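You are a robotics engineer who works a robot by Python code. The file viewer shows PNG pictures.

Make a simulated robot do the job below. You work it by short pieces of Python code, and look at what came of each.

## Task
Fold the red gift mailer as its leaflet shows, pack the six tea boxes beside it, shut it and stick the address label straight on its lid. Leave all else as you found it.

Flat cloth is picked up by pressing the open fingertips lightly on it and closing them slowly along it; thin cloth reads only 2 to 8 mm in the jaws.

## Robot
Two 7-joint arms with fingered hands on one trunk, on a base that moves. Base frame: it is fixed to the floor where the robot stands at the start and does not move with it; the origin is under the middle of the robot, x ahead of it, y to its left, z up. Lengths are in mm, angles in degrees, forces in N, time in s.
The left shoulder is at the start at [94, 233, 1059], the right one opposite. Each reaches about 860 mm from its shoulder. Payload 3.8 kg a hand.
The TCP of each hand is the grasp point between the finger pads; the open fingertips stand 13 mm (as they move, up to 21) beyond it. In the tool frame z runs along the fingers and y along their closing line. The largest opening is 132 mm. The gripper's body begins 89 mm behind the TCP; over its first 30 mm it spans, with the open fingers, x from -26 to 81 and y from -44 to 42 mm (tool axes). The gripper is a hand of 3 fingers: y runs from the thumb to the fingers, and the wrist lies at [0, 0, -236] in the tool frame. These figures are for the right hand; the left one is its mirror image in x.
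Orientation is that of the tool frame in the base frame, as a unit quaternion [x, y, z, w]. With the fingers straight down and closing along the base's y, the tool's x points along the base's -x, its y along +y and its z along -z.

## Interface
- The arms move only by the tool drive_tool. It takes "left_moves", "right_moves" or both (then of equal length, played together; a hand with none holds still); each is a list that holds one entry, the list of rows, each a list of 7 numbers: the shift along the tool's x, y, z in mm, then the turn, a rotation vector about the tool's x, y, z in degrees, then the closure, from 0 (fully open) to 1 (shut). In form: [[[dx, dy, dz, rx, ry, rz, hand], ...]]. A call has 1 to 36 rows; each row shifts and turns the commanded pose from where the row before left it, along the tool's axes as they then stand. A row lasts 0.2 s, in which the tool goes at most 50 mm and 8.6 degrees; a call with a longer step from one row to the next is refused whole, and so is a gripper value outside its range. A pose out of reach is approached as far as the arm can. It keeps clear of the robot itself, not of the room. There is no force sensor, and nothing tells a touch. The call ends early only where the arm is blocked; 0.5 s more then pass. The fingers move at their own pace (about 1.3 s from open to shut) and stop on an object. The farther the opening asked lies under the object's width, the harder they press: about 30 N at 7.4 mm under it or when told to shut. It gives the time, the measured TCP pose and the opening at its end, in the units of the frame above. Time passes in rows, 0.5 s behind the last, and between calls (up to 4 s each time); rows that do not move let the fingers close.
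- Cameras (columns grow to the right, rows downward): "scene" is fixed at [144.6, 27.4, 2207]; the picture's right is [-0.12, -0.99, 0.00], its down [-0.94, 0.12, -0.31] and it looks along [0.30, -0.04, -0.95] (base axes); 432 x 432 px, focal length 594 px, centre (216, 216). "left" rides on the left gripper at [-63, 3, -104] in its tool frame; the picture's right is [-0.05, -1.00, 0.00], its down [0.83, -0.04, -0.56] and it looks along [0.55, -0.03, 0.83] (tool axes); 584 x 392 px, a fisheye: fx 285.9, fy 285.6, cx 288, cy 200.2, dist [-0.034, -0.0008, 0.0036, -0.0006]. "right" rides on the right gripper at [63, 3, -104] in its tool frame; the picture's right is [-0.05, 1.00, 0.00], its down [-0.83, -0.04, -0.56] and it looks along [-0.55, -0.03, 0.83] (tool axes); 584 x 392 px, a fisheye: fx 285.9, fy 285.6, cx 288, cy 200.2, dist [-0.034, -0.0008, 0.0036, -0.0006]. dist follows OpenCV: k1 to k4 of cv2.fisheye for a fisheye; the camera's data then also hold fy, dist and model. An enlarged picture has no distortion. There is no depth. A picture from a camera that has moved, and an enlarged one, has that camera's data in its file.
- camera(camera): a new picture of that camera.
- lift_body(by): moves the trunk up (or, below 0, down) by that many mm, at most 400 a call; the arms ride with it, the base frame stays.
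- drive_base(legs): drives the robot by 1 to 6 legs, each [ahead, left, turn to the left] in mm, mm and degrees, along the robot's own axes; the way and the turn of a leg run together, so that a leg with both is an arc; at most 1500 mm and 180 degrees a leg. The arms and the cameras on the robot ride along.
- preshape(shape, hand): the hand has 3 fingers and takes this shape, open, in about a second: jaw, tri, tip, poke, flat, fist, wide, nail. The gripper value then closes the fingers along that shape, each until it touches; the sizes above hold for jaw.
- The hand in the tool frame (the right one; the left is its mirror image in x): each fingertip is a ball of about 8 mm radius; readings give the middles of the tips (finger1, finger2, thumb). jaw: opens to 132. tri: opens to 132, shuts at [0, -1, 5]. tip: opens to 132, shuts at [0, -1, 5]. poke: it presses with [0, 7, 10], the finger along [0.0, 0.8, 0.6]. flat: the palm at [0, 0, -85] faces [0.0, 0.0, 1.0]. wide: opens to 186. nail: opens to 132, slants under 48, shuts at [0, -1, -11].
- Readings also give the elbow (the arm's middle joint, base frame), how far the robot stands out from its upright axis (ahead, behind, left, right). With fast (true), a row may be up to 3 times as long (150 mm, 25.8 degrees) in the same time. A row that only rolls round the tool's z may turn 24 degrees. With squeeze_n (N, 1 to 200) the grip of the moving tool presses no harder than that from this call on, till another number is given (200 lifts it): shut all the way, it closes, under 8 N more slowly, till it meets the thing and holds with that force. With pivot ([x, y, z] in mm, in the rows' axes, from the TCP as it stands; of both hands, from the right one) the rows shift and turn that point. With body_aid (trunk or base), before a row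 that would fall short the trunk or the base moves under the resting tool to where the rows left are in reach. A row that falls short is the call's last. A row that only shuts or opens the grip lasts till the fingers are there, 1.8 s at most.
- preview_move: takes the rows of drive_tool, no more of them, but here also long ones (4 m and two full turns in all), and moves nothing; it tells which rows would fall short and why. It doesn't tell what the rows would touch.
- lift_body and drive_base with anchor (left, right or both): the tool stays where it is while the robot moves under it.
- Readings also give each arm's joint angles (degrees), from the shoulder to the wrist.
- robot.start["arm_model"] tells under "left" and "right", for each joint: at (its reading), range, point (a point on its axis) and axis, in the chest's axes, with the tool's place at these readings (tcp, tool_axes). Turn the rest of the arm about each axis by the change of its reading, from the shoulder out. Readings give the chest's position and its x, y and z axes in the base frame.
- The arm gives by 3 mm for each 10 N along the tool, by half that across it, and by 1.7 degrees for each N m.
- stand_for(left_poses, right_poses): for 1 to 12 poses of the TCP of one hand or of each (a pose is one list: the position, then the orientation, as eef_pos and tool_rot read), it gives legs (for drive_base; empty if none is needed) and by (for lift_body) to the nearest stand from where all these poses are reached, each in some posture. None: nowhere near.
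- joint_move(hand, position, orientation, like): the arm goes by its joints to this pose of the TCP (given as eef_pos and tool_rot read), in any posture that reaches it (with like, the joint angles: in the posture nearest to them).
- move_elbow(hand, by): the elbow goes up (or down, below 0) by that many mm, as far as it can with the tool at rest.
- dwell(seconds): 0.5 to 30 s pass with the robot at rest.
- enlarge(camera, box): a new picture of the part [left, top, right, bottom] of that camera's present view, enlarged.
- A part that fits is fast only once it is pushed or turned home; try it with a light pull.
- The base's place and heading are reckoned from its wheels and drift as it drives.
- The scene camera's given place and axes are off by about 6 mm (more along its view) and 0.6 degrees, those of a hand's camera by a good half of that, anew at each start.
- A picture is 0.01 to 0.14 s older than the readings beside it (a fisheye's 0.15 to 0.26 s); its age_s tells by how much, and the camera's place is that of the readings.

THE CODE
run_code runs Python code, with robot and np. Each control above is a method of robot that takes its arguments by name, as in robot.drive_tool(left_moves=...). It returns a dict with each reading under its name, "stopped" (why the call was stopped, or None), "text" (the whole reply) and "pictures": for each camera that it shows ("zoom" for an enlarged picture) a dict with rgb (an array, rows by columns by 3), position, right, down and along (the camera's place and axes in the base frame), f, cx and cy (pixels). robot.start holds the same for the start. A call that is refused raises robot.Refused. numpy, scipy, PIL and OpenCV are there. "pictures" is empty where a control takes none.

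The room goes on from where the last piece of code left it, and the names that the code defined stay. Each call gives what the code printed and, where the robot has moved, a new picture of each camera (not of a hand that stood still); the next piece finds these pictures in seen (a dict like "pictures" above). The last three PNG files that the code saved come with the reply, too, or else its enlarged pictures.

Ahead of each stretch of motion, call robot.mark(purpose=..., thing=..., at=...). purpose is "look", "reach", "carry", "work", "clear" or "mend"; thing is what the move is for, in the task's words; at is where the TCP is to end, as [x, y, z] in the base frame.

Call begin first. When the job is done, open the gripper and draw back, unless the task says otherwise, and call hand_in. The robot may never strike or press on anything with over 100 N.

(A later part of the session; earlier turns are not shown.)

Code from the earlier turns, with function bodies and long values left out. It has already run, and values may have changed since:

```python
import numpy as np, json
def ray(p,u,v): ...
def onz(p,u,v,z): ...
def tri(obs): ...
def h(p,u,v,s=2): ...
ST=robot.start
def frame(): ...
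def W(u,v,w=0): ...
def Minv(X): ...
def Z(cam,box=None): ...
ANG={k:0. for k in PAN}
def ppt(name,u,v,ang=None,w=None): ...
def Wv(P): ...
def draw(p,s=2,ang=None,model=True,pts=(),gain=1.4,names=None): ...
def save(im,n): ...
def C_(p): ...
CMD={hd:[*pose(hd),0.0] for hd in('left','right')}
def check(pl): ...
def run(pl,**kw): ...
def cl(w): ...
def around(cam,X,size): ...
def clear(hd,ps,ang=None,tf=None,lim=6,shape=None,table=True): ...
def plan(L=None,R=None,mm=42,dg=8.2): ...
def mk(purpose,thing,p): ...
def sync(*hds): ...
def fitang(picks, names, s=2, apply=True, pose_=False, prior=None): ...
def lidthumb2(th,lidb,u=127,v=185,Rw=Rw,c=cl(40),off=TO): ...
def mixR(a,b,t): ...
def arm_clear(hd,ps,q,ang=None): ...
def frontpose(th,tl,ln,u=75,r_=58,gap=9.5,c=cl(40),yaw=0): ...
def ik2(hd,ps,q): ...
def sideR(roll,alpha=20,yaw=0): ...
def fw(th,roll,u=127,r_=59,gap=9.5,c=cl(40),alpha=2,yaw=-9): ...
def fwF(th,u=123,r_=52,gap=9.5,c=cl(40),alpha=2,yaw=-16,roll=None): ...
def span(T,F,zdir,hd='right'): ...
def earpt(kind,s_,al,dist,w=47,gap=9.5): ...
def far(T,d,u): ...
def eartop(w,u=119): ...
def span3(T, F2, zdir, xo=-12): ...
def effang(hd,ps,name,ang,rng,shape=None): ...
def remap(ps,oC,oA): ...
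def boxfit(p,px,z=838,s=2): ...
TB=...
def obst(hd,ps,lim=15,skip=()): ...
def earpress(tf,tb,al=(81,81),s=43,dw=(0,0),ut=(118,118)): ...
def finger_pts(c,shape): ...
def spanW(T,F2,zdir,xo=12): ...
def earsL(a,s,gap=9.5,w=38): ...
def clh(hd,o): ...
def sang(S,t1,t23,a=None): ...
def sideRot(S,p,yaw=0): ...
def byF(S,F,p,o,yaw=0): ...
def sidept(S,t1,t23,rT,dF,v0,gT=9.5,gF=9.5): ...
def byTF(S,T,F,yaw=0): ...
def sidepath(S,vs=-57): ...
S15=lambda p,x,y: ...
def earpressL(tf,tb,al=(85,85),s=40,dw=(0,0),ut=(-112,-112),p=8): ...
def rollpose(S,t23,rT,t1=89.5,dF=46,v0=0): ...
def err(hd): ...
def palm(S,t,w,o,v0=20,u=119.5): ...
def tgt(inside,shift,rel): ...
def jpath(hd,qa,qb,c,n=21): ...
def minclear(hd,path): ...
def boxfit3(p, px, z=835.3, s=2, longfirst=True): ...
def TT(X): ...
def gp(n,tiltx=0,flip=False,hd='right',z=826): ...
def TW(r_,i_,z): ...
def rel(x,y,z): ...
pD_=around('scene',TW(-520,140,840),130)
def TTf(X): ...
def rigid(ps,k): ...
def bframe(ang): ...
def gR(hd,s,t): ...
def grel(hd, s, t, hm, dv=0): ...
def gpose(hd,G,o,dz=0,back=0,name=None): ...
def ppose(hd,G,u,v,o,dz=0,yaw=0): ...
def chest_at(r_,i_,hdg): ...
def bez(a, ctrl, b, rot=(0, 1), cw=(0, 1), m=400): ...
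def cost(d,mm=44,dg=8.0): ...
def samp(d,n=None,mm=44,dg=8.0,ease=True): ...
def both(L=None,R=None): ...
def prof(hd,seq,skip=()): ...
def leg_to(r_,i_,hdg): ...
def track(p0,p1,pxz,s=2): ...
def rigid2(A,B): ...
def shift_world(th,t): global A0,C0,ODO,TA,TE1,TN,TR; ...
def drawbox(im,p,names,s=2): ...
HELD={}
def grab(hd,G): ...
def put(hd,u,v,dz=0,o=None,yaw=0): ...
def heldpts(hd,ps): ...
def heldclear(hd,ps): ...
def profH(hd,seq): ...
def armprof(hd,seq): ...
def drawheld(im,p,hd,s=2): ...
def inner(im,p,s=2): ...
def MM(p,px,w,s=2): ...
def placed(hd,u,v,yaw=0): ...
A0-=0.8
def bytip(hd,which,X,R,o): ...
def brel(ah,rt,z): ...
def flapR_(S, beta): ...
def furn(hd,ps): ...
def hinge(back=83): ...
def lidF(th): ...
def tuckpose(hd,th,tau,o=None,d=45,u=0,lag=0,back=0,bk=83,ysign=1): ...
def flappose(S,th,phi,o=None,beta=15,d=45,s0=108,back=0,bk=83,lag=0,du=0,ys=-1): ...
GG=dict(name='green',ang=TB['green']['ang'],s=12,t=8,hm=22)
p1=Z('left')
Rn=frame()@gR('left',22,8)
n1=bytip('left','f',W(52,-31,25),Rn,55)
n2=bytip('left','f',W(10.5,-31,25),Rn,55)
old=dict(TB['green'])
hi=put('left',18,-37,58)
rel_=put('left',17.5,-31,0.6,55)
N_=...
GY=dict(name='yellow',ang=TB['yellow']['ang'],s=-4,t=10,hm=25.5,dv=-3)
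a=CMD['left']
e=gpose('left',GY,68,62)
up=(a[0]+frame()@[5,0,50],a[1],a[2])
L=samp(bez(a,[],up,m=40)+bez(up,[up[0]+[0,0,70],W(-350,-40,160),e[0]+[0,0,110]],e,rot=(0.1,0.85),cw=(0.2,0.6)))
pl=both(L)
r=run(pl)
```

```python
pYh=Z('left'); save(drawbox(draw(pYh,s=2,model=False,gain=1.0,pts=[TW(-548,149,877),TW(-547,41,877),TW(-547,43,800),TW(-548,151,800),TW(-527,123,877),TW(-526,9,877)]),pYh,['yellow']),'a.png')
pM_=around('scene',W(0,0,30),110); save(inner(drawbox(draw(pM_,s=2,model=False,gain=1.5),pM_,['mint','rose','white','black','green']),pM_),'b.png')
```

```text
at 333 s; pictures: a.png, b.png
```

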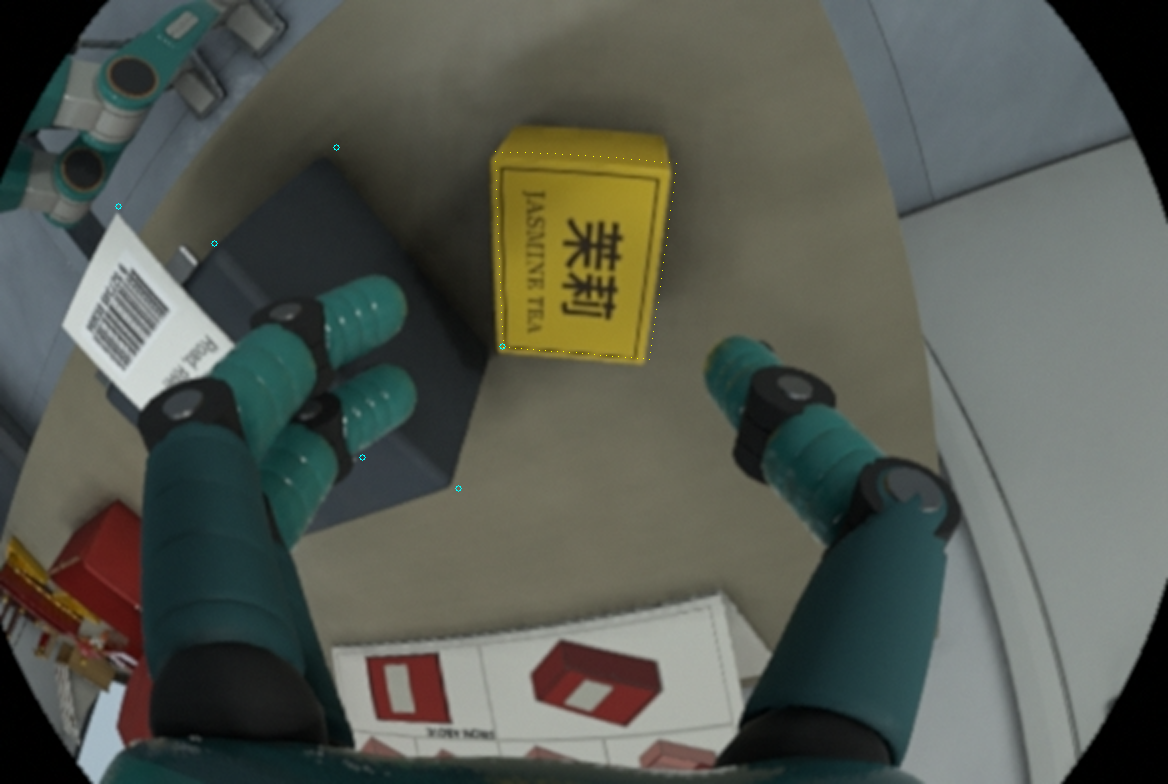

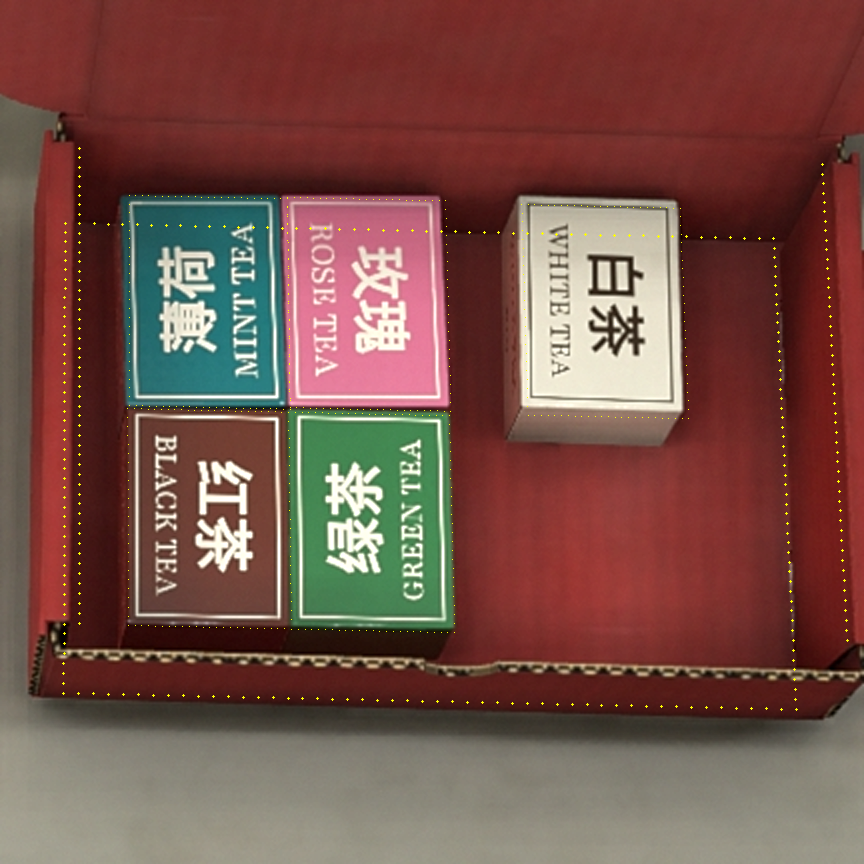

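```python
TB['yellow'].update(boxfit(pYh,[(491,156),(672,167),(645,364),(498,352)],835.3)); print(TB['yellow']); GY['ang']=TB['yellow']['ang']
q=C_(pYh); print('disp',[TTf(onz(*h(q,*px),800)).round() for px in[(324,155),(490,357)]])
for pa,pb in(((118,213),(365,767)),((62,326),(588,766))):
    X,e_=tri([h(q,*pa),h(C_(pD_),*pb)]); print(TTf(X).round(1),X[2].round(1),e_)
TB['white']['c']=W(52,41.5,38.3)
sync('left'); g=gpose('left',GY,64)
pl=plan(L=[gpose('left',GY,64,28),g+(None,2),(g[0],g[1],1.0)])
print(prof('left',pl['left'][:-1]),[furn('left',s)['disp'] for s in pl['left'][:-1]])
r=run(pl,squeeze_n=12)
```

```text
{'c': array([577.5, 384.4, 835.3]), 'ang': np.float64(-40.8), 'L': np.float64(71.1), 'Wd': np.float64(50.5)}
disp [array([-541.,   42.]), array([-540.,  153.])]
[-522.5    9.2] 876.0 [0.43680478510326537, 0.4368047851032822]
[-445.8    9.9] 876.4 [0.1487572131341417, 0.14875721313418785]
[12, 7, 7] [(11, 'f2l0'), (10, 'f2l1'), (10, 'f2l1')]
t 334.9
left M [-617.7  -78.7   30.9] err [0.3 0.8 1. ] rot [-0.1 -0.1  0.1] w 45.7 q [ 102.  106.  -95.   67.  124.  -73. -146.]
   tips [[-597.7, -105.2, 25.8], [-584.4, -84.8, 30.7], [-643.1, -61.2, 24.7]] tool [[-12.3, 30.8, 5.3], [12.5, 31.1, 4.7], [0.0, -31.2, 4.0]]
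right M [ 346.3 -147.9  188.8] err [ 0.1  0.5 -1.6] rot [0. 0. 0.] w 39.7 q [ 158.  113. -109.  118.  122.  -93.   38.]
   tips [[332.7, -119.8, 186.6], [355.9, -119.6, 180.6], [345.2, -176.7, 185.0]] tool [[12.3, 28.2, 5.7], [-11.6, 28.3, 5.3], [0.3, -28.8, 4.0]]
at 335 s; pictures: scene, left
```

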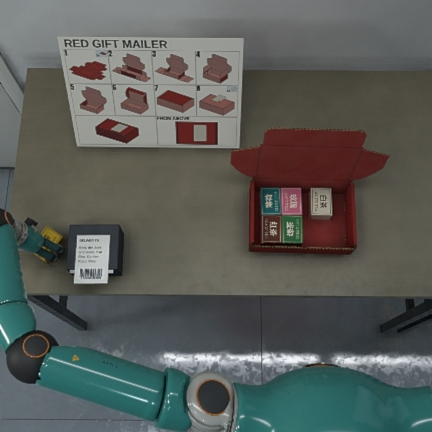

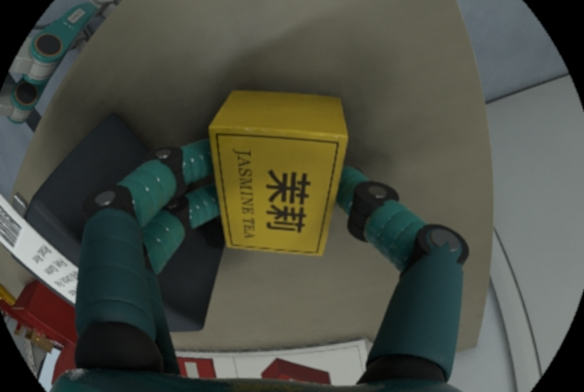

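```python
pYg=Z('left'); save(drawbox(draw(pYg,s=2,model=False,gain=1.0),pYg,['yellow']),'a.png')
pLs=around('left',TW(-510,30,875),150); save(draw(pLs,s=2,model=False,gain=1.2),'b.png')
```

```text
at 335 s; pictures: a.png, b.png
```

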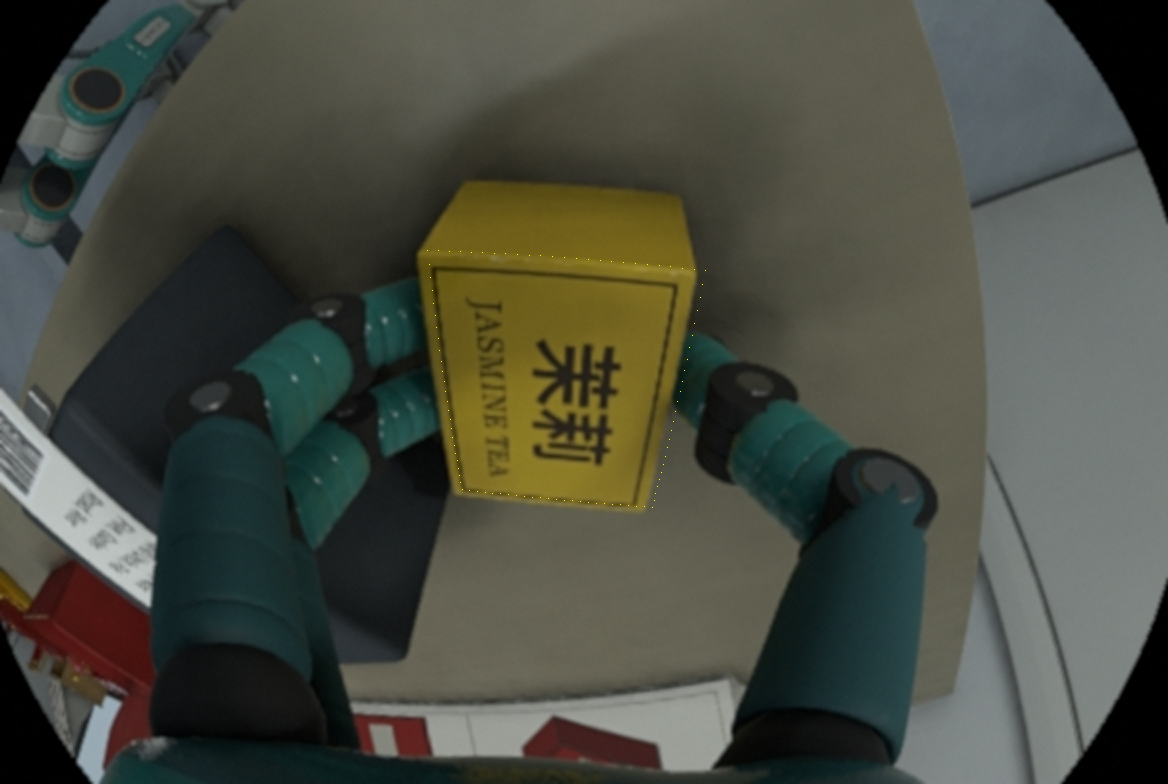

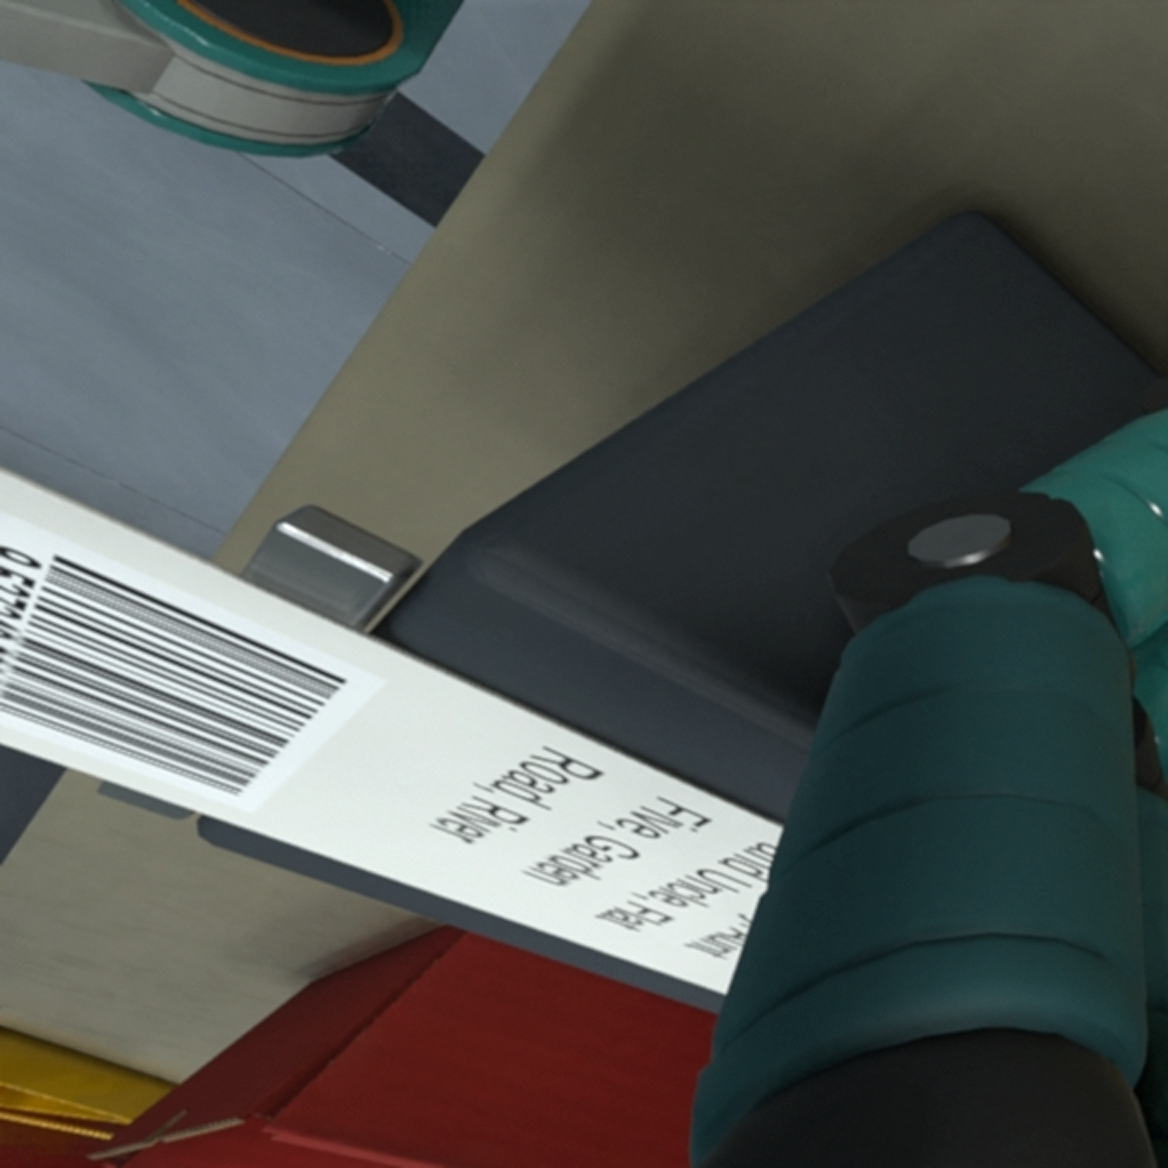

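```python
TB['yellow'].update(boxfit(pYg,[(418,253),(695,270),(647,511),(454,495)],835.3)); print(TB['yellow'])
sync('left'); grab('left',GY); a=CMD['left']; HELD['left']['p'][0]=-0.6
hi=put('left',53,-37,62); up=(a[0]+frame()@[-4,0,75],a[1],a[2])
L=samp(bez(a,[],up,m=40)+bez(up,[up[0]+[0,0,70],W(-300,-50,160),W(53,-37,170)],hi,rot=(0.05,0.7)))
def helddisp(s):
    T=np.array([np.append(TTf(x),x[2]) for x in heldpts('left',s)]); return round(np.linalg.norm(np.maximum(abs(T-[-484,80,838])-[61,72,39],0),axis=1).min())
print(profH('left',L),[helddisp(s) for s in L[:9]]); check(both(L))
dn=[put('left',54,-37,35),put('left',54.5,-37,9),put('left',54.5,-33,2),put('left',54.5,-30,0.6)]
print(profH('left',dn))
```

```text
{'c': array([577.4, 382.1, 835.3]), 'ang': np.float64(-40.4), 'L': np.float64(72.1), 'Wd': np.float64(50.7)}
in box frame [-2.3 -4.4 30.9] planned [-0.3 -3.8 29.9]
[(60, 60), (60, 60), (60, 60), (60, 60), (60, 60), (60, 60), (60, 60), (60, 60), (60, 60), (60, 60), (60, 60), (60, 60), (60, 52), (60, 45), (57, 42), (60, 38), (53, 30), (39, 16), (26, 11)] [24, 26, 23, 35, 42, 46, 49, 52, 76]
left 19 rows; ik err 0.0 margin 25 q [130.  41. -82. 100.  94. -81.  -4.] elbow [-259. -133.  343.]
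every row is in reach
left fingertips at the last pose, as now bent (base frame): [[502.0, -312.0, 886.0], [525.0, -315.0, 890.0], [523.0, -252.0, 885.0]]
[(14, 8), (7, 7), (3, 4), (3, 1)]
at 335 s; pictures: scene
```

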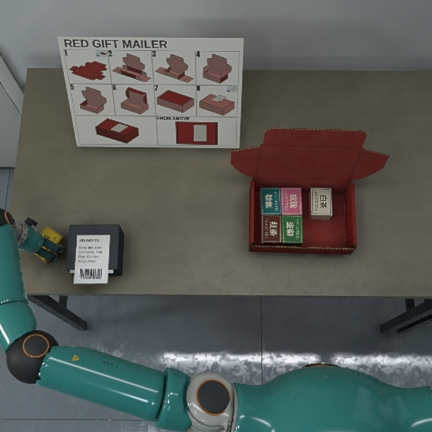

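```python
mk('carry','yellow (jasmine) tea box',put('left',54,-30)[0])
r=run(both(L),squeeze_n=12)
assert not r['stopped'] and np.linalg.norm(err('left'))<6
sync('left')
r=run(both(dn+[put('left',54.5,-30,0.6,53)]),squeeze_n=12); placed('left',54,-30)
```

```text
t 339.2
left M [ 53.5 -40.4  90.3] err [ 1.1  0.9 -5.6] rot [0.4 0.4 0.1] w 44.9 q [130.  41. -83. 100.  94. -80.  -3.]
   tips [[84.3, -51.8, 85.4], [83.7, -27.8, 89.5], [22.7, -39.2, 84.4]] tool [[-11.9, 30.6, 4.8], [12.4, 29.8, 5.0], [0.0, -31.2, 4.0]]
right M [ 346.1 -147.8  189.1] err [-0.1  0.7 -1.3] rot [0. 0. 0.] w 39.7 q [ 158.  113. -108.  118.  122.  -93.   38.]
   tips [[332.5, -119.7, 186.9], [355.6, -119.4, 180.9], [345.0, -176.6, 185.3]] tool [[12.3, 28.2, 5.7], [-11.6, 28.3, 5.3], [0.3, -28.8, 4.0]]
t 340.9
left M [ 52.2 -34.8  35.4] err [-1.7 -0.4  0.9] rot [-0.1 -0.3  0. ] w 51.1 q [125.  40. -86. 100.  89. -76.  -3.]
   tips [[86.2, -45.6, 30.4], [86.7, -22.5, 35.4], [18.3, -34.2, 28.3]] tool [[-11.4, 33.7, 5.7], [12.2, 34.2, 4.8], [-0.8, -34.4, 4.4]]
right M [ 346.4 -147.9  188.8] err [ 0.2  0.5 -1.6] rot [0. 0. 0.] w 39.7 q [ 158.  113. -108.  118.  122.  -93.   38.]
   tips [[332.8, -119.8, 186.6], [356.0, -119.5, 180.6], [345.3, -176.7, 185.0]] tool [[12.3, 28.2, 5.7], [-11.6, 28.3, 5.3], [0.3, -28.8, 4.0]]
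at 341 s; pictures: scene, left
```

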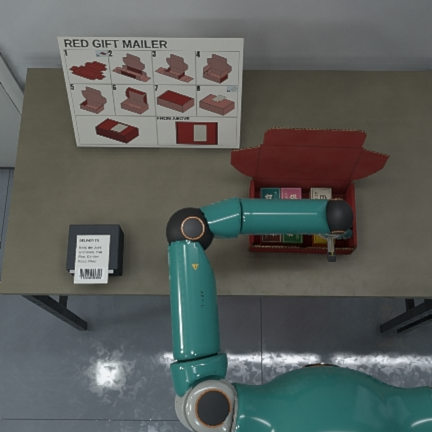

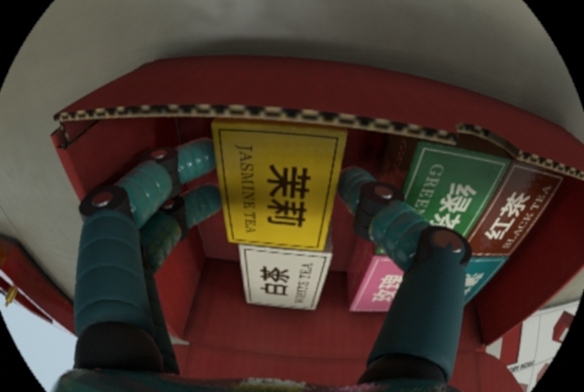

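```python
pLf=Z('scene',[100,70,250,155]); save(draw(pLf,s=2,model=False,gain=1.1),'a.png')
pM_=around('scene',W(0,70,130),170); save(draw(pM_,s=2,model=True,gain=1.6,names=['lid','tuck','flapR','flapL','back']),'b.png'); print(ANG)
```

```text
{'base': 0.0, 'front': 85.5, 'back': 83, 'lid': 1, 'tuck': 0, 'earFR': 90, 'earBR': 90, 'flapR': np.float64(3.568969698976622), 'sideR': 90, 'stripR': 90, 'innerR': 90, 'earFL': 88, 'earBL': 88, 'flapL': 0.0, 'sideL': 90, 'stripL': 90, 'innerL': 90}
at 341 s; pictures: a.png, b.png
```

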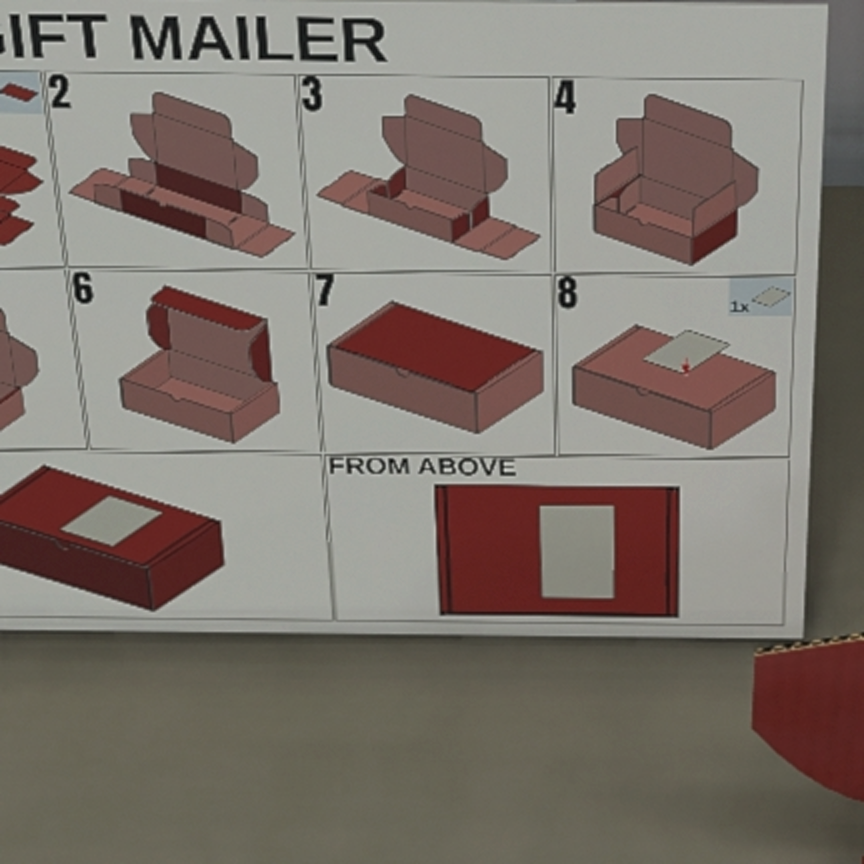

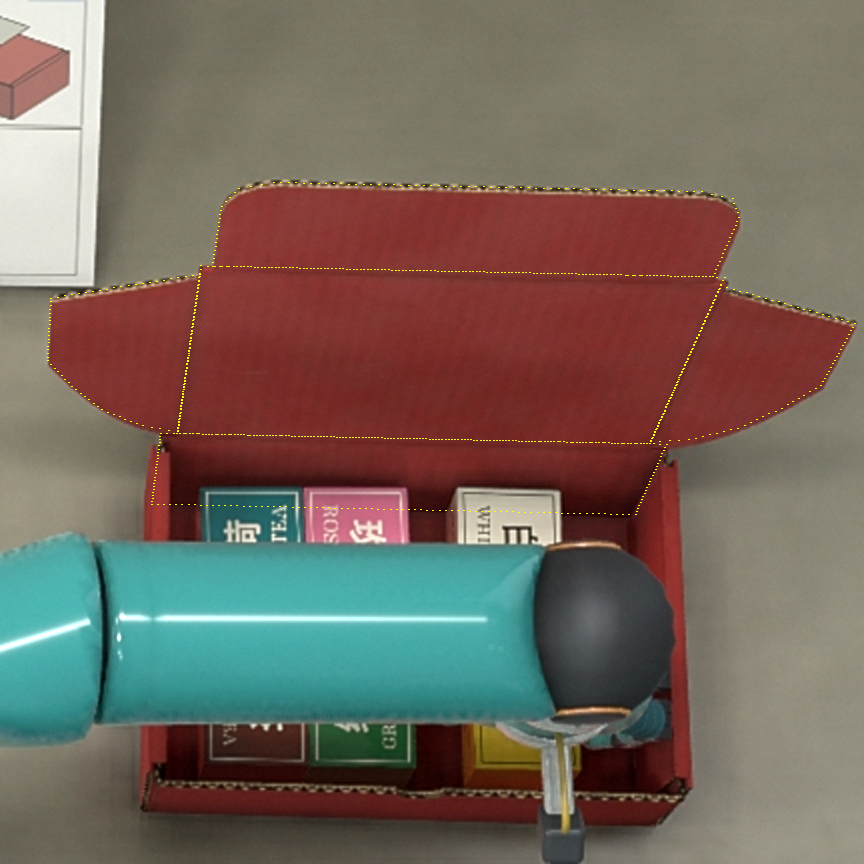

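```python
FK=dict(beta=10,d=48,s0=103)
sync('left','right')
pre={S:flappose(S,96,ph,44,back=62,**FK) for S,ph in(('R',3),('L',0))}
grip={S:flappose(S,96,ph,36,**FK) for S,ph in(('R',3),('L',0))}
for S,hd in(('R','right'),('L','left')): print(Minv(grip[S][0]).round(1),clear(hd,grip[S],lim=12),clear(hd,pre[S],lim=20))
a=CMD['left']; up=(a[0]+frame()@[-0.5,0,50],a[1],a[2])
dL=bez(a,[],up,m=40)+bez(up,[up[0]+[0,0,80],W(-90,-40,230),W(-175,60,275),pre['L'][0]+[0,0,25]],pre['L'],rot=(0.1,0.85),cw=(0.2,0.6))+bez(pre['L'],[],grip['L'],m=40)
a=CMD['right']
mid=(W(250,-20,250),frame()@gR('right',8,0),cl(44))
d1=bez(a,[],mid); d2=bez(mid,[W(200,45,280),pre['R'][0]+[0,0,30]],pre['R'],rot=(0,0.85))
dR=d1+d2+bez(pre['R'],[],grip['R'],m=40)
R_=samp(dR); L=samp(dL,n=len(R_)); pl=both(L,R_); check(pl)
for hd in pl: print(prof(hd,pl[hd])); print(armprof(hd,pl[hd]))
for th,phi in((96,30),(96,60),(96,96),(70,96),(45,96)):
    an=dict(ANG); an.update(lid=97-th,flapR=phi,flapL=phi)
    print(th,phi,[clear(hd,flappose(S,th,phi,3,**FK),an,lim=8) for S,hd in(('R','right'),('L','left'))])
```

```text
[161.6  97.5 180.6] {} {}
[-161.7  100.1  180.3] {} {}
left 25 rows; ik err 0.0 margin 5 q [ 129.   52.  -82.   51.  114. -101. -149.] elbow [-315. -146.  350.]
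right 25 rows; ik err 0.0 margin 8 q [ 130.   50.  -82.   52.  115.  -99. -142.] elbow [ 334. -143.  353.]
every row is in reach
left fingertips at the last pose, as now bent (base frame): [[655.0, -76.0, 976.0], [652.0, -99.0, 981.0], [722.0, -97.0, 972.0]]
right fingertips at the last pose, as now bent (base frame): [[607.0, -414.0, 976.0], [613.0, -392.0, 981.0], [667.0, -414.0, 974.0]]
[2, 17, 34, 52, 60, 60, 60, 60, 60, 60, 60, 60, 59, 50, 43, 37, 34, 32, 31, 31, 36, 42, 23, 18, 17]
[135, 138, 143, 147, 148, 149, 150, 150, 150, 149, 149, 148, 148, 149, 151, 154, 157, 161, 165, 169, 174, 167, 146, 123, 110]
[60, 60, 60, 60, 60, 60, 60, 60, 60, 60, 60, 60, 60, 60, 60, 60, 60, 60, 60, 59, 55, 51, 38, 17, 16]
[347, 337, 327, 318, 310, 300, 289, 279, 269, 260, 252, 246, 241, 235, 230, 225, 219, 214, 208, 202, 196, 188, 166, 129, 110]
96 30 [{'flapR/f1tip': 0.0, 'flapR/f1l0': 4.1, 'flapR/f2tip': 0.0, 'flapR/f2l0': 4.1, 'flapR/thtip': 1.0, 'flapR/thl0': 4.2}, {'flapL/f1tip': 0.0, 'flapL/f1l0': 4.1, 'flapL/f2tip': 0.0, 'flapL/f2l0': 4.1, 'flapL/thtip': 1.0, 'flapL/thl0': 4.2}]
96 60 [{'flapR/f1tip': 0.0, 'flapR/f1l0': 4.1, 'flapR/f2tip': 0.0, 'flapR/f2l0': 4.1, 'flapR/thtip': 1.0, 'flapR/thl0': 4.2}, {'flapL/f1tip': 0.0, 'flapL/f1l0': 4.1, 'flapL/f2tip': 0.0, 'flapL/f2l0': 4.1, 'flapL/thtip': 1.0, 'flapL/thl0': 4.2}]
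96 96 [{'flapR/f1tip': -0.0, 'flapR/f1l0': 4.0, 'flapR/f2tip': -0.0, 'flapR/f2l0': 4.0, 'flapR/thtip': 1.0, 'flapR/thl0': 4.2}, {'flapL/f1tip': -0.0, 'flapL/f1l0': 4.0, 'flapL/f2tip': -0.0, 'flapL/f2l0': 4.0, 'flapL/thtip': 1.0, 'flapL/thl0': 4.2}]
70 96 [{'flapR/f1tip': 0.0, 'flapR/f1l0': 4.1, 'flapR/f2tip': 0.0, 'flapR/f2l0': 4.1, 'flapR/thtip': 1.0, 'flapR/thl0': 4.2}, {'flapL/f1tip': 0.0, 'flapL/f1l0': 4.1, 'flapL/f2tip': 0.0, 'flapL/f2l0': 4.1, 'flapL/thtip': 1.0, 'flapL/thl0': 4.2}]
45 96 [{'flapR/f1tip': 0.0, 'flapR/f1l0': 4.1, 'flapR/f2tip': 0.0, 'flapR/f2l0': 4.1, 'flapR/thtip': 1.0, 'flapR/thl0': 4.2}, {'flapL/f1tip': 0.0, 'flapL/f1l0': 4.1, 'flapL/f2tip': 0.0, 'flapL/f2l0': 4.1, 'flapL/thtip': 1.0, 'flapL/thl0': 4.2}]
at 341 s; pictures: scene
```

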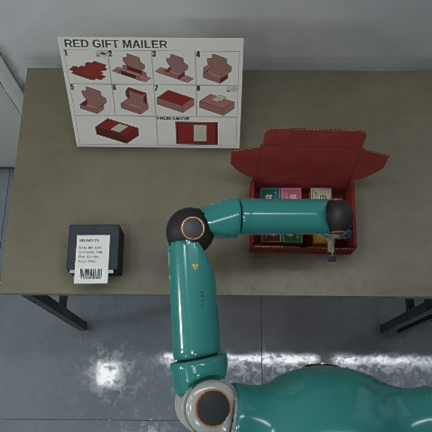

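```python
mk('reach','side flaps of the mailer lid',grip['R'][0])
r=run(pl)
```

```text
t 346.4
left M [-161.3   99.8  179.7] err [ 0.4 -0.3 -0.6] rot [ 0.1  0.2 -0.2] w 34.6 q [ 126.   50.  -74.   50.  108. -104. -148.]
   tips [[-172.6, 75.1, 176.2], [-148.4, 73.4, 179.8], [-160.3, 124.2, 173.2]] tool [[-12.1, 24.3, 4.0], [12.4, 26.2, 4.8], [0.2, -24.9, 4.1]]
right M [163.6  96.1 181.1] err [ 2.  -1.4  0.5] rot [ 0.2 -0.3  0. ] w 34.8 q [ 130.   49.  -82.   52.  114.  -99. -142.]
   tips [[172.5, 69.9, 177.1], [149.0, 71.0, 180.9], [164.1, 122.2, 174.4]] tool [[11.2, 25.2, 4.8], [-12.6, 25.7, 4.9], [-0.2, -26.6, 4.1]]
at 346 s; pictures: scene, right, left
```

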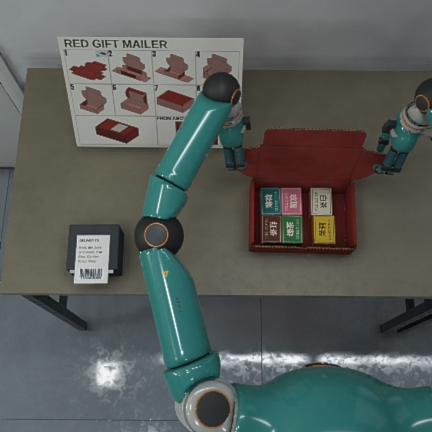

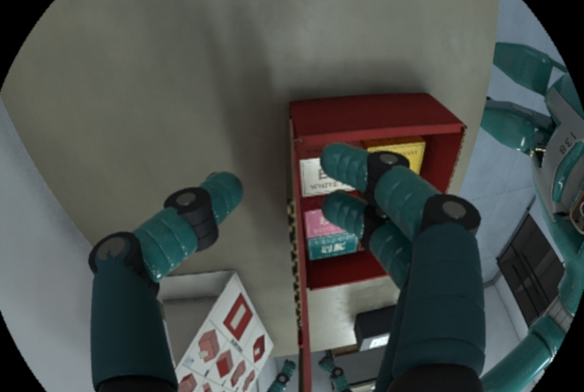

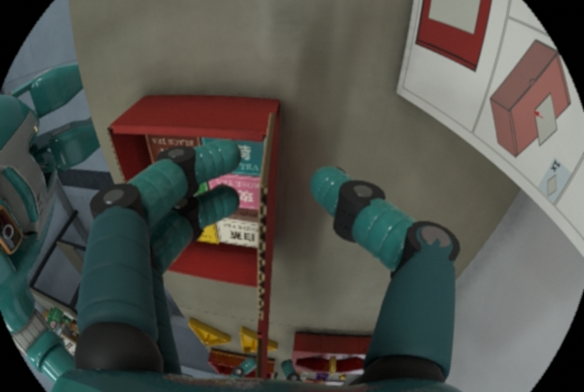

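```python
pa=Z('left'); pb=Z('right'); nm=['lid','tuck','flapR','flapL','back','stripR','stripL','front']
save(draw(pa,s=2,gain=1.6,names=nm),'a.png'); save(draw(pb,s=2,gain=1.6,names=nm),'b.png')
pM_=around('scene',W(0,0,30),110); save(inner(drawbox(draw(pM_,s=2,model=False,gain=1.5),pM_,['mint','rose','white','black','green','yellow']),pM_),'c.png')
```

```text
at 346 s; pictures: a.png, b.png, c.png
```

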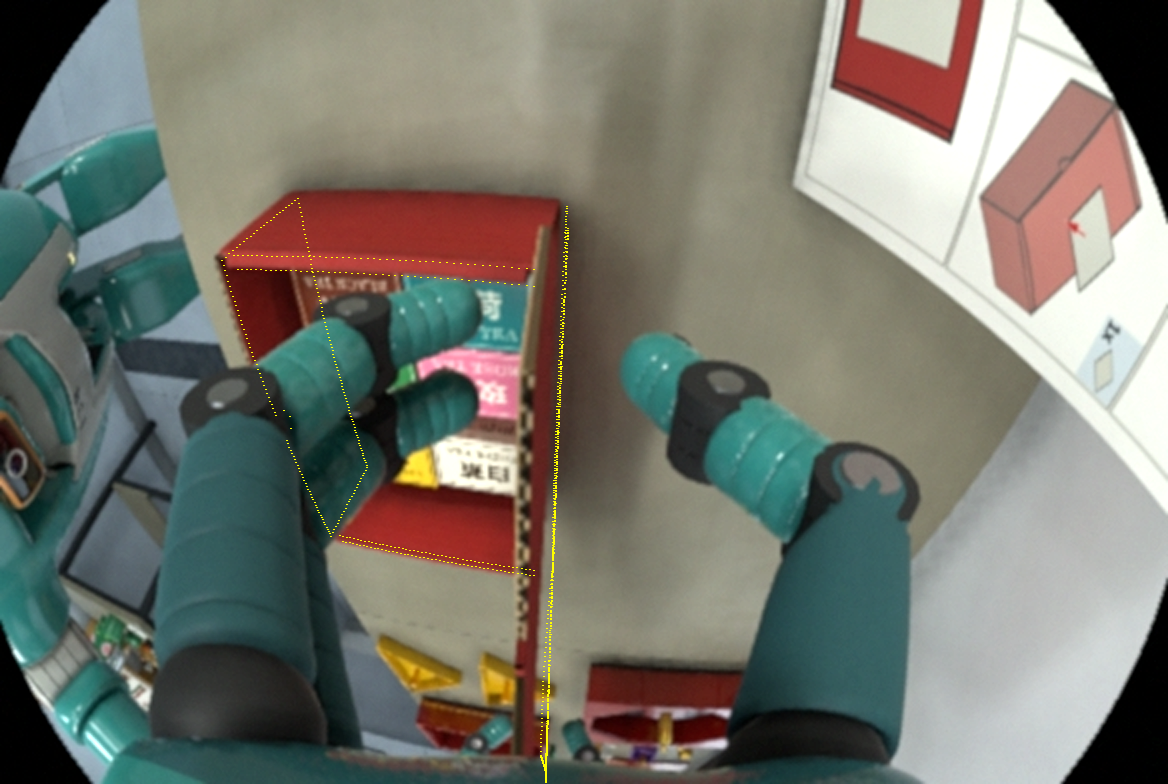

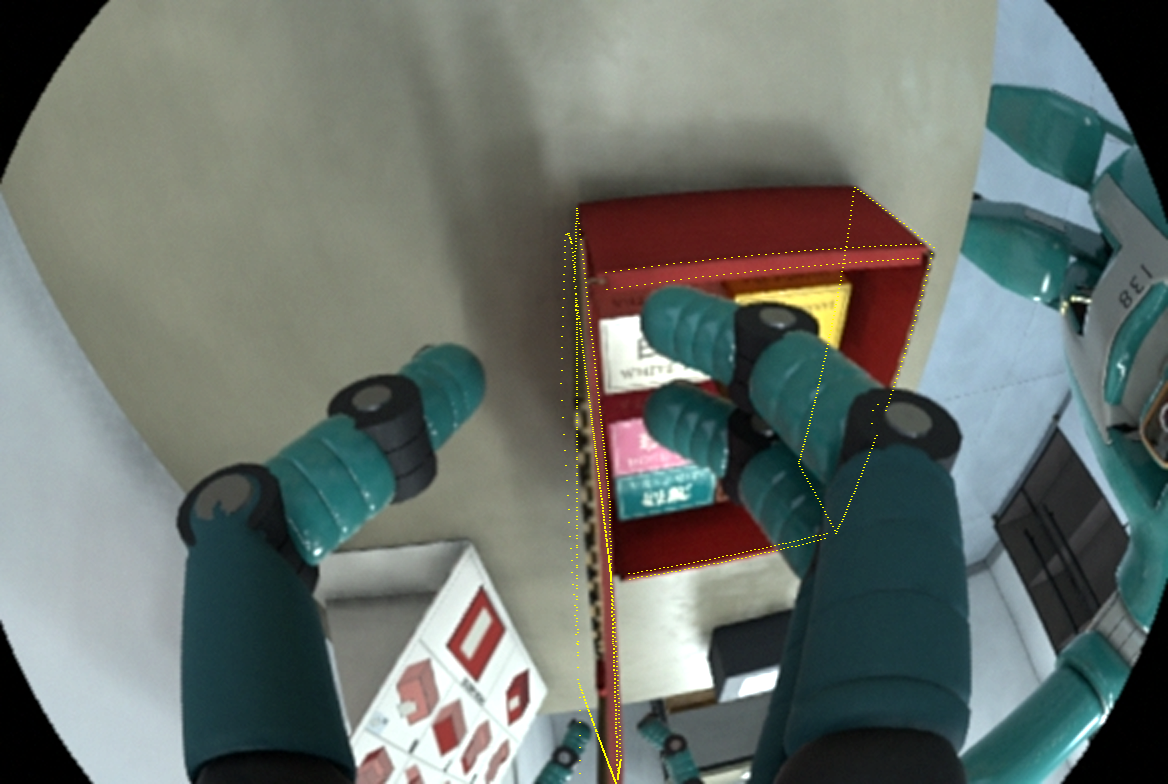

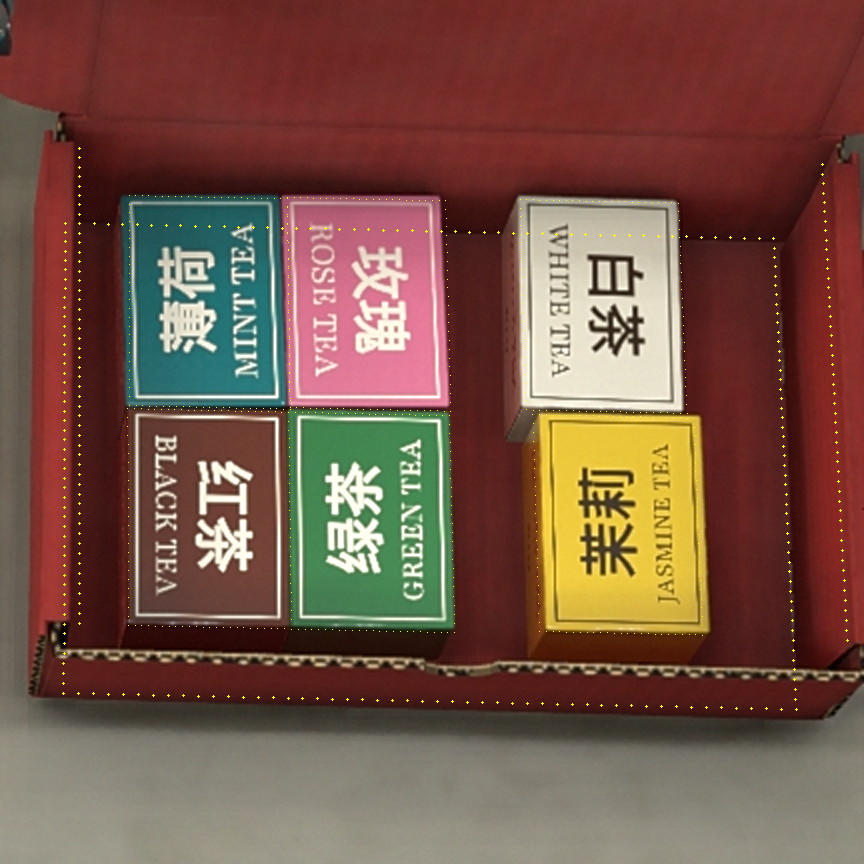

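```python
picks=[(pa,(528,375),'flapL',(-177,277)),(pa,(543,228),'flapL',(-177,221)),(pa,(521,640),'flapL',(-113,300)),(pa,(220,258),'front',(-121,-153)),(pa,(558,201),'base',(-125.5,81)),(pa,(299,191),'base',(-125.5,-81)),
       (pb,(582,398),'flapR',(177,277)),(pb,(600,655),'flapR',(113,300)),(pb,(932,253),'front',(121,-153)),(pb,(578,205),'base',(125.5,81)),(pb,(855,187),'base',(125.5,-81))]
x=fitang(picks,['lid','flapR','flapL'],apply=False,pose_=True)
for p_,px,pan,uv in picks:
    P=ppt(pan,*uv,ANG); o,d_=ray(*h(C_(p_),*px)); X=o+d_*((Wv(P)-o)@d_); print(pan,uv,P.round(1),(Minv(X)-P).round(1))
```

```text
{'lid': np.float64(2.9), 'flapR': np.float64(1.9), 'flapL': np.float64(2.1)} [-1.2 -0.9 -0.1] res [2.9 1.8 2.6 0.4 5.2 3.6 2.3 0.9 1.9 2.2 3.5]
flapL (-177, 277) [-177.   101.9  196.8] [ 1.1 -5.5  2. ]
flapL (-177, 221) [-177.    96.   141.1] [ 0.2 -6.1  1. ]
flapL (-113, 300) [-113.   104.3  219.7] [ 0.4 -6.6  2.5]
front (-121, -153) [-121.   -85.7   73.8] [-1.  -0.5 -0.1]
base (-125.5, 81) [-125.5   81.     1. ] [ 1.5 -5.   1.3]
base (-125.5, -81) [-125.5  -81.     1. ] [ 0.4  2.2 -1.3]
flapR (177, 277) [176.9  97.9 197.2] [-2.2 -3.3  2.1]
flapR (113, 300) [113.  104.3 219.7] [-0.6 -5.3  1.3]
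front (121, -153) [121.  -85.7  73.8] [-2.5  0.5  1. ]
base (125.5, 81) [125.5  81.    1. ] [-2.6 -2.1  1.3]
base (125.5, -81) [125.5 -81.    1. ] [-4.2  0.8  1.3]
at 346 s; pictures: none, as the robot has not moved
```

```python
C0=W(-0.5,-1.0)[:2]; ANG.update(lid=3,flapR=2,flapL=2)
FK=dict(beta=10,d=48,s0=103,du=-1)
sync('left','right')
def FP(th,phi,o=None,**kw): return {hd:flappose(S,th,phi,o,**{**FK,**kw}) for S,hd in(('L','left'),('R','right'))}
def seqs(lst): return {hd:[x[hd] for x in lst] for hd in('left','right')}
mk('work','side flaps of the mailer lid',FP(94,96)['right'][0])
r=run(seqs([FP(94,2,20),FP(94,2)]),squeeze_n=30)
assert max(ST['left_width'],ST['right_width'])<6
r=run(seqs([FP(94,p) for p in(6,13,21,29,37,45)]),squeeze_n=30)
```

```text
t 348.1
left M [-161.2   94.5  180.6] err [-0.6 -0.2 -0.2] rot [-0.5  0.2 -0.1] w 0.0 q [ 125.   54.  -73.   57.  108. -102. -143.]
   tips [[-171.8, 86.5, 174.0], [-148.1, 87.4, 178.7], [-161.0, 103.0, 175.4]] tool [[-11.9, 7.1, 5.3], [12.3, 7.4, 4.6], [-0.3, -8.9, 4.5]]
right M [158.8  95.  181.1] err [-1.8  0.3  0.3] rot [-0.2  0.  -0.2] w 0.1 q [ 130.   51.  -82.   57.  114.  -97. -141.]
   tips [[169.3, 86.0, 174.3], [146.1, 86.4, 178.4], [158.3, 101.9, 176.4]] tool [[11.9, 8.0, 5.4], [-11.6, 8.8, 5.4], [-0.1, -7.2, 4.3]]
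t 350.0
left M [-147.7   62.5  182.3] err [-1.2  0.5 -0.7] rot [-0.2  0.2  0.7] w 0.0 q [127.  62. -76.  79. 107. -94. -87.]
   tips [[-151.5, 49.6, 177.6], [-133.5, 66.6, 179.9], [-151.2, 67.1, 178.9]] tool [[-12.4, 6.0, 3.5], [12.4, 7.2, 4.3], [0.4, -5.9, 3.2]]
right M [146.1  62.4 183. ] err [-0.3  0.4 -0. ] rot [ 0.1  0.4 -0.3] w 0.1 q [135.  59. -88.  78. 113. -87. -86.]
   tips [[148.8, 48.8, 177.1], [131.4, 66.3, 179.0], [150.0, 66.8, 178.5]] tool [[12.3, 7.3, 4.7], [-12.4, 7.5, 6.1], [0.2, -6.1, 4.2]]
at 350 s; pictures: scene, right, left
```

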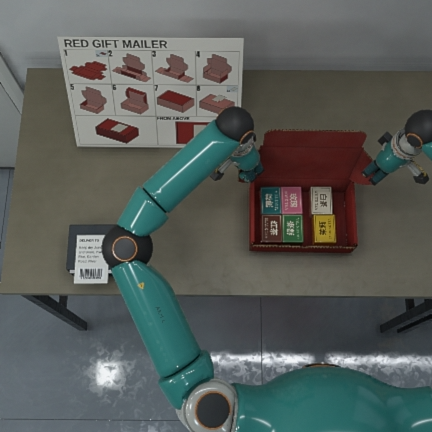

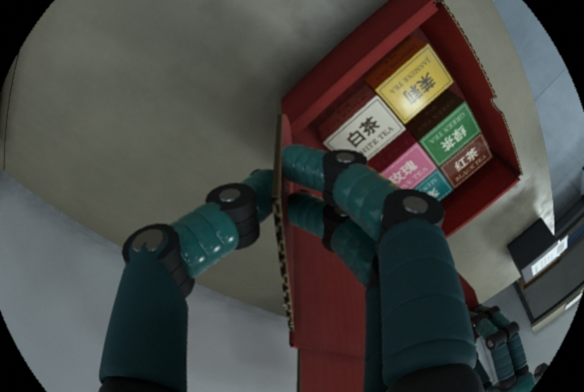

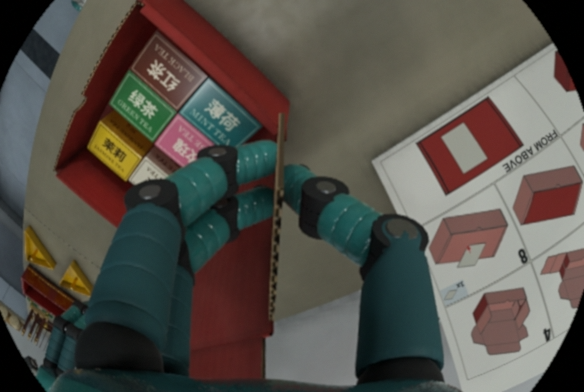

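```python
r=run(seqs([FP(94,p) for p in(53,61,69,77,85,92,96)]),squeeze_n=30)
```

```text
t 351.8
left M [-107.3   48.7  183.9] err [-0.4  0.6 -0.1] rot [-0.3 -0.   0.4] w 0.0 q [133.  56. -83.  83. 104. -94. -28.]
   tips [[-99.5, 38.0, 177.2], [-102.5, 62.5, 181.7], [-113.3, 48.7, 180.8]] tool [[-12.1, 6.6, 5.5], [12.9, 6.3, 3.5], [0.4, -5.9, 3.2]]
right M [105.2  48.6 183.6] err [-1.7  0.5 -0.4] rot [-0.1  0.2 -0.3] w 0.1 q [141.  52. -95.  80. 112. -86. -28.]
   tips [[96.7, 37.7, 177.6], [99.1, 62.2, 179.3], [111.3, 48.2, 179.4]] tool [[12.3, 7.3, 4.7], [-12.4, 7.5, 5.6], [0.2, -6.1, 4.2]]
at 352 s; pictures: scene, right, left
```

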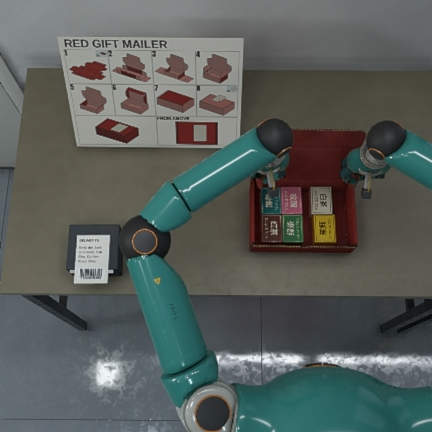

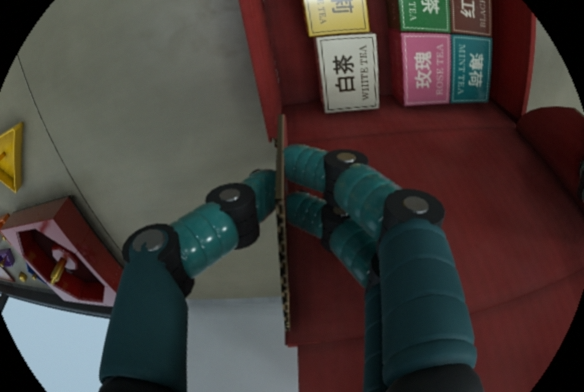

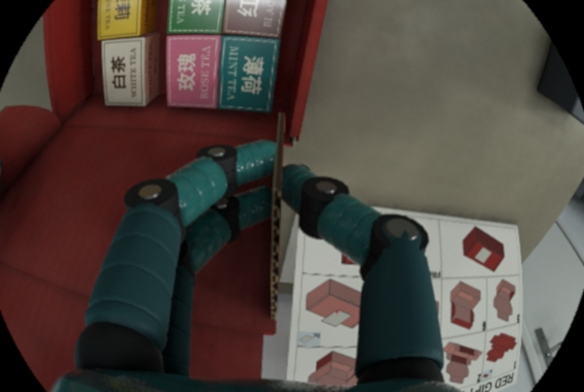

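```python
ANG.update(flapR=96,flapL=96)
pa=Z('left'); pb=Z('right'); nm=['lid','flapR','flapL','back','stripR','stripL','front']
save(draw(pa,s=2,gain=1.6,names=nm),'a.png'); save(draw(pb,s=2,gain=1.6,names=nm),'b.png')
pM_=around('scene',W(0,50,100),140); save(draw(pM_,s=2,gain=1.6,names=nm+['tuck']),'c.png')
```

```text
at 352 s; pictures: a.png, b.png, c.png
```

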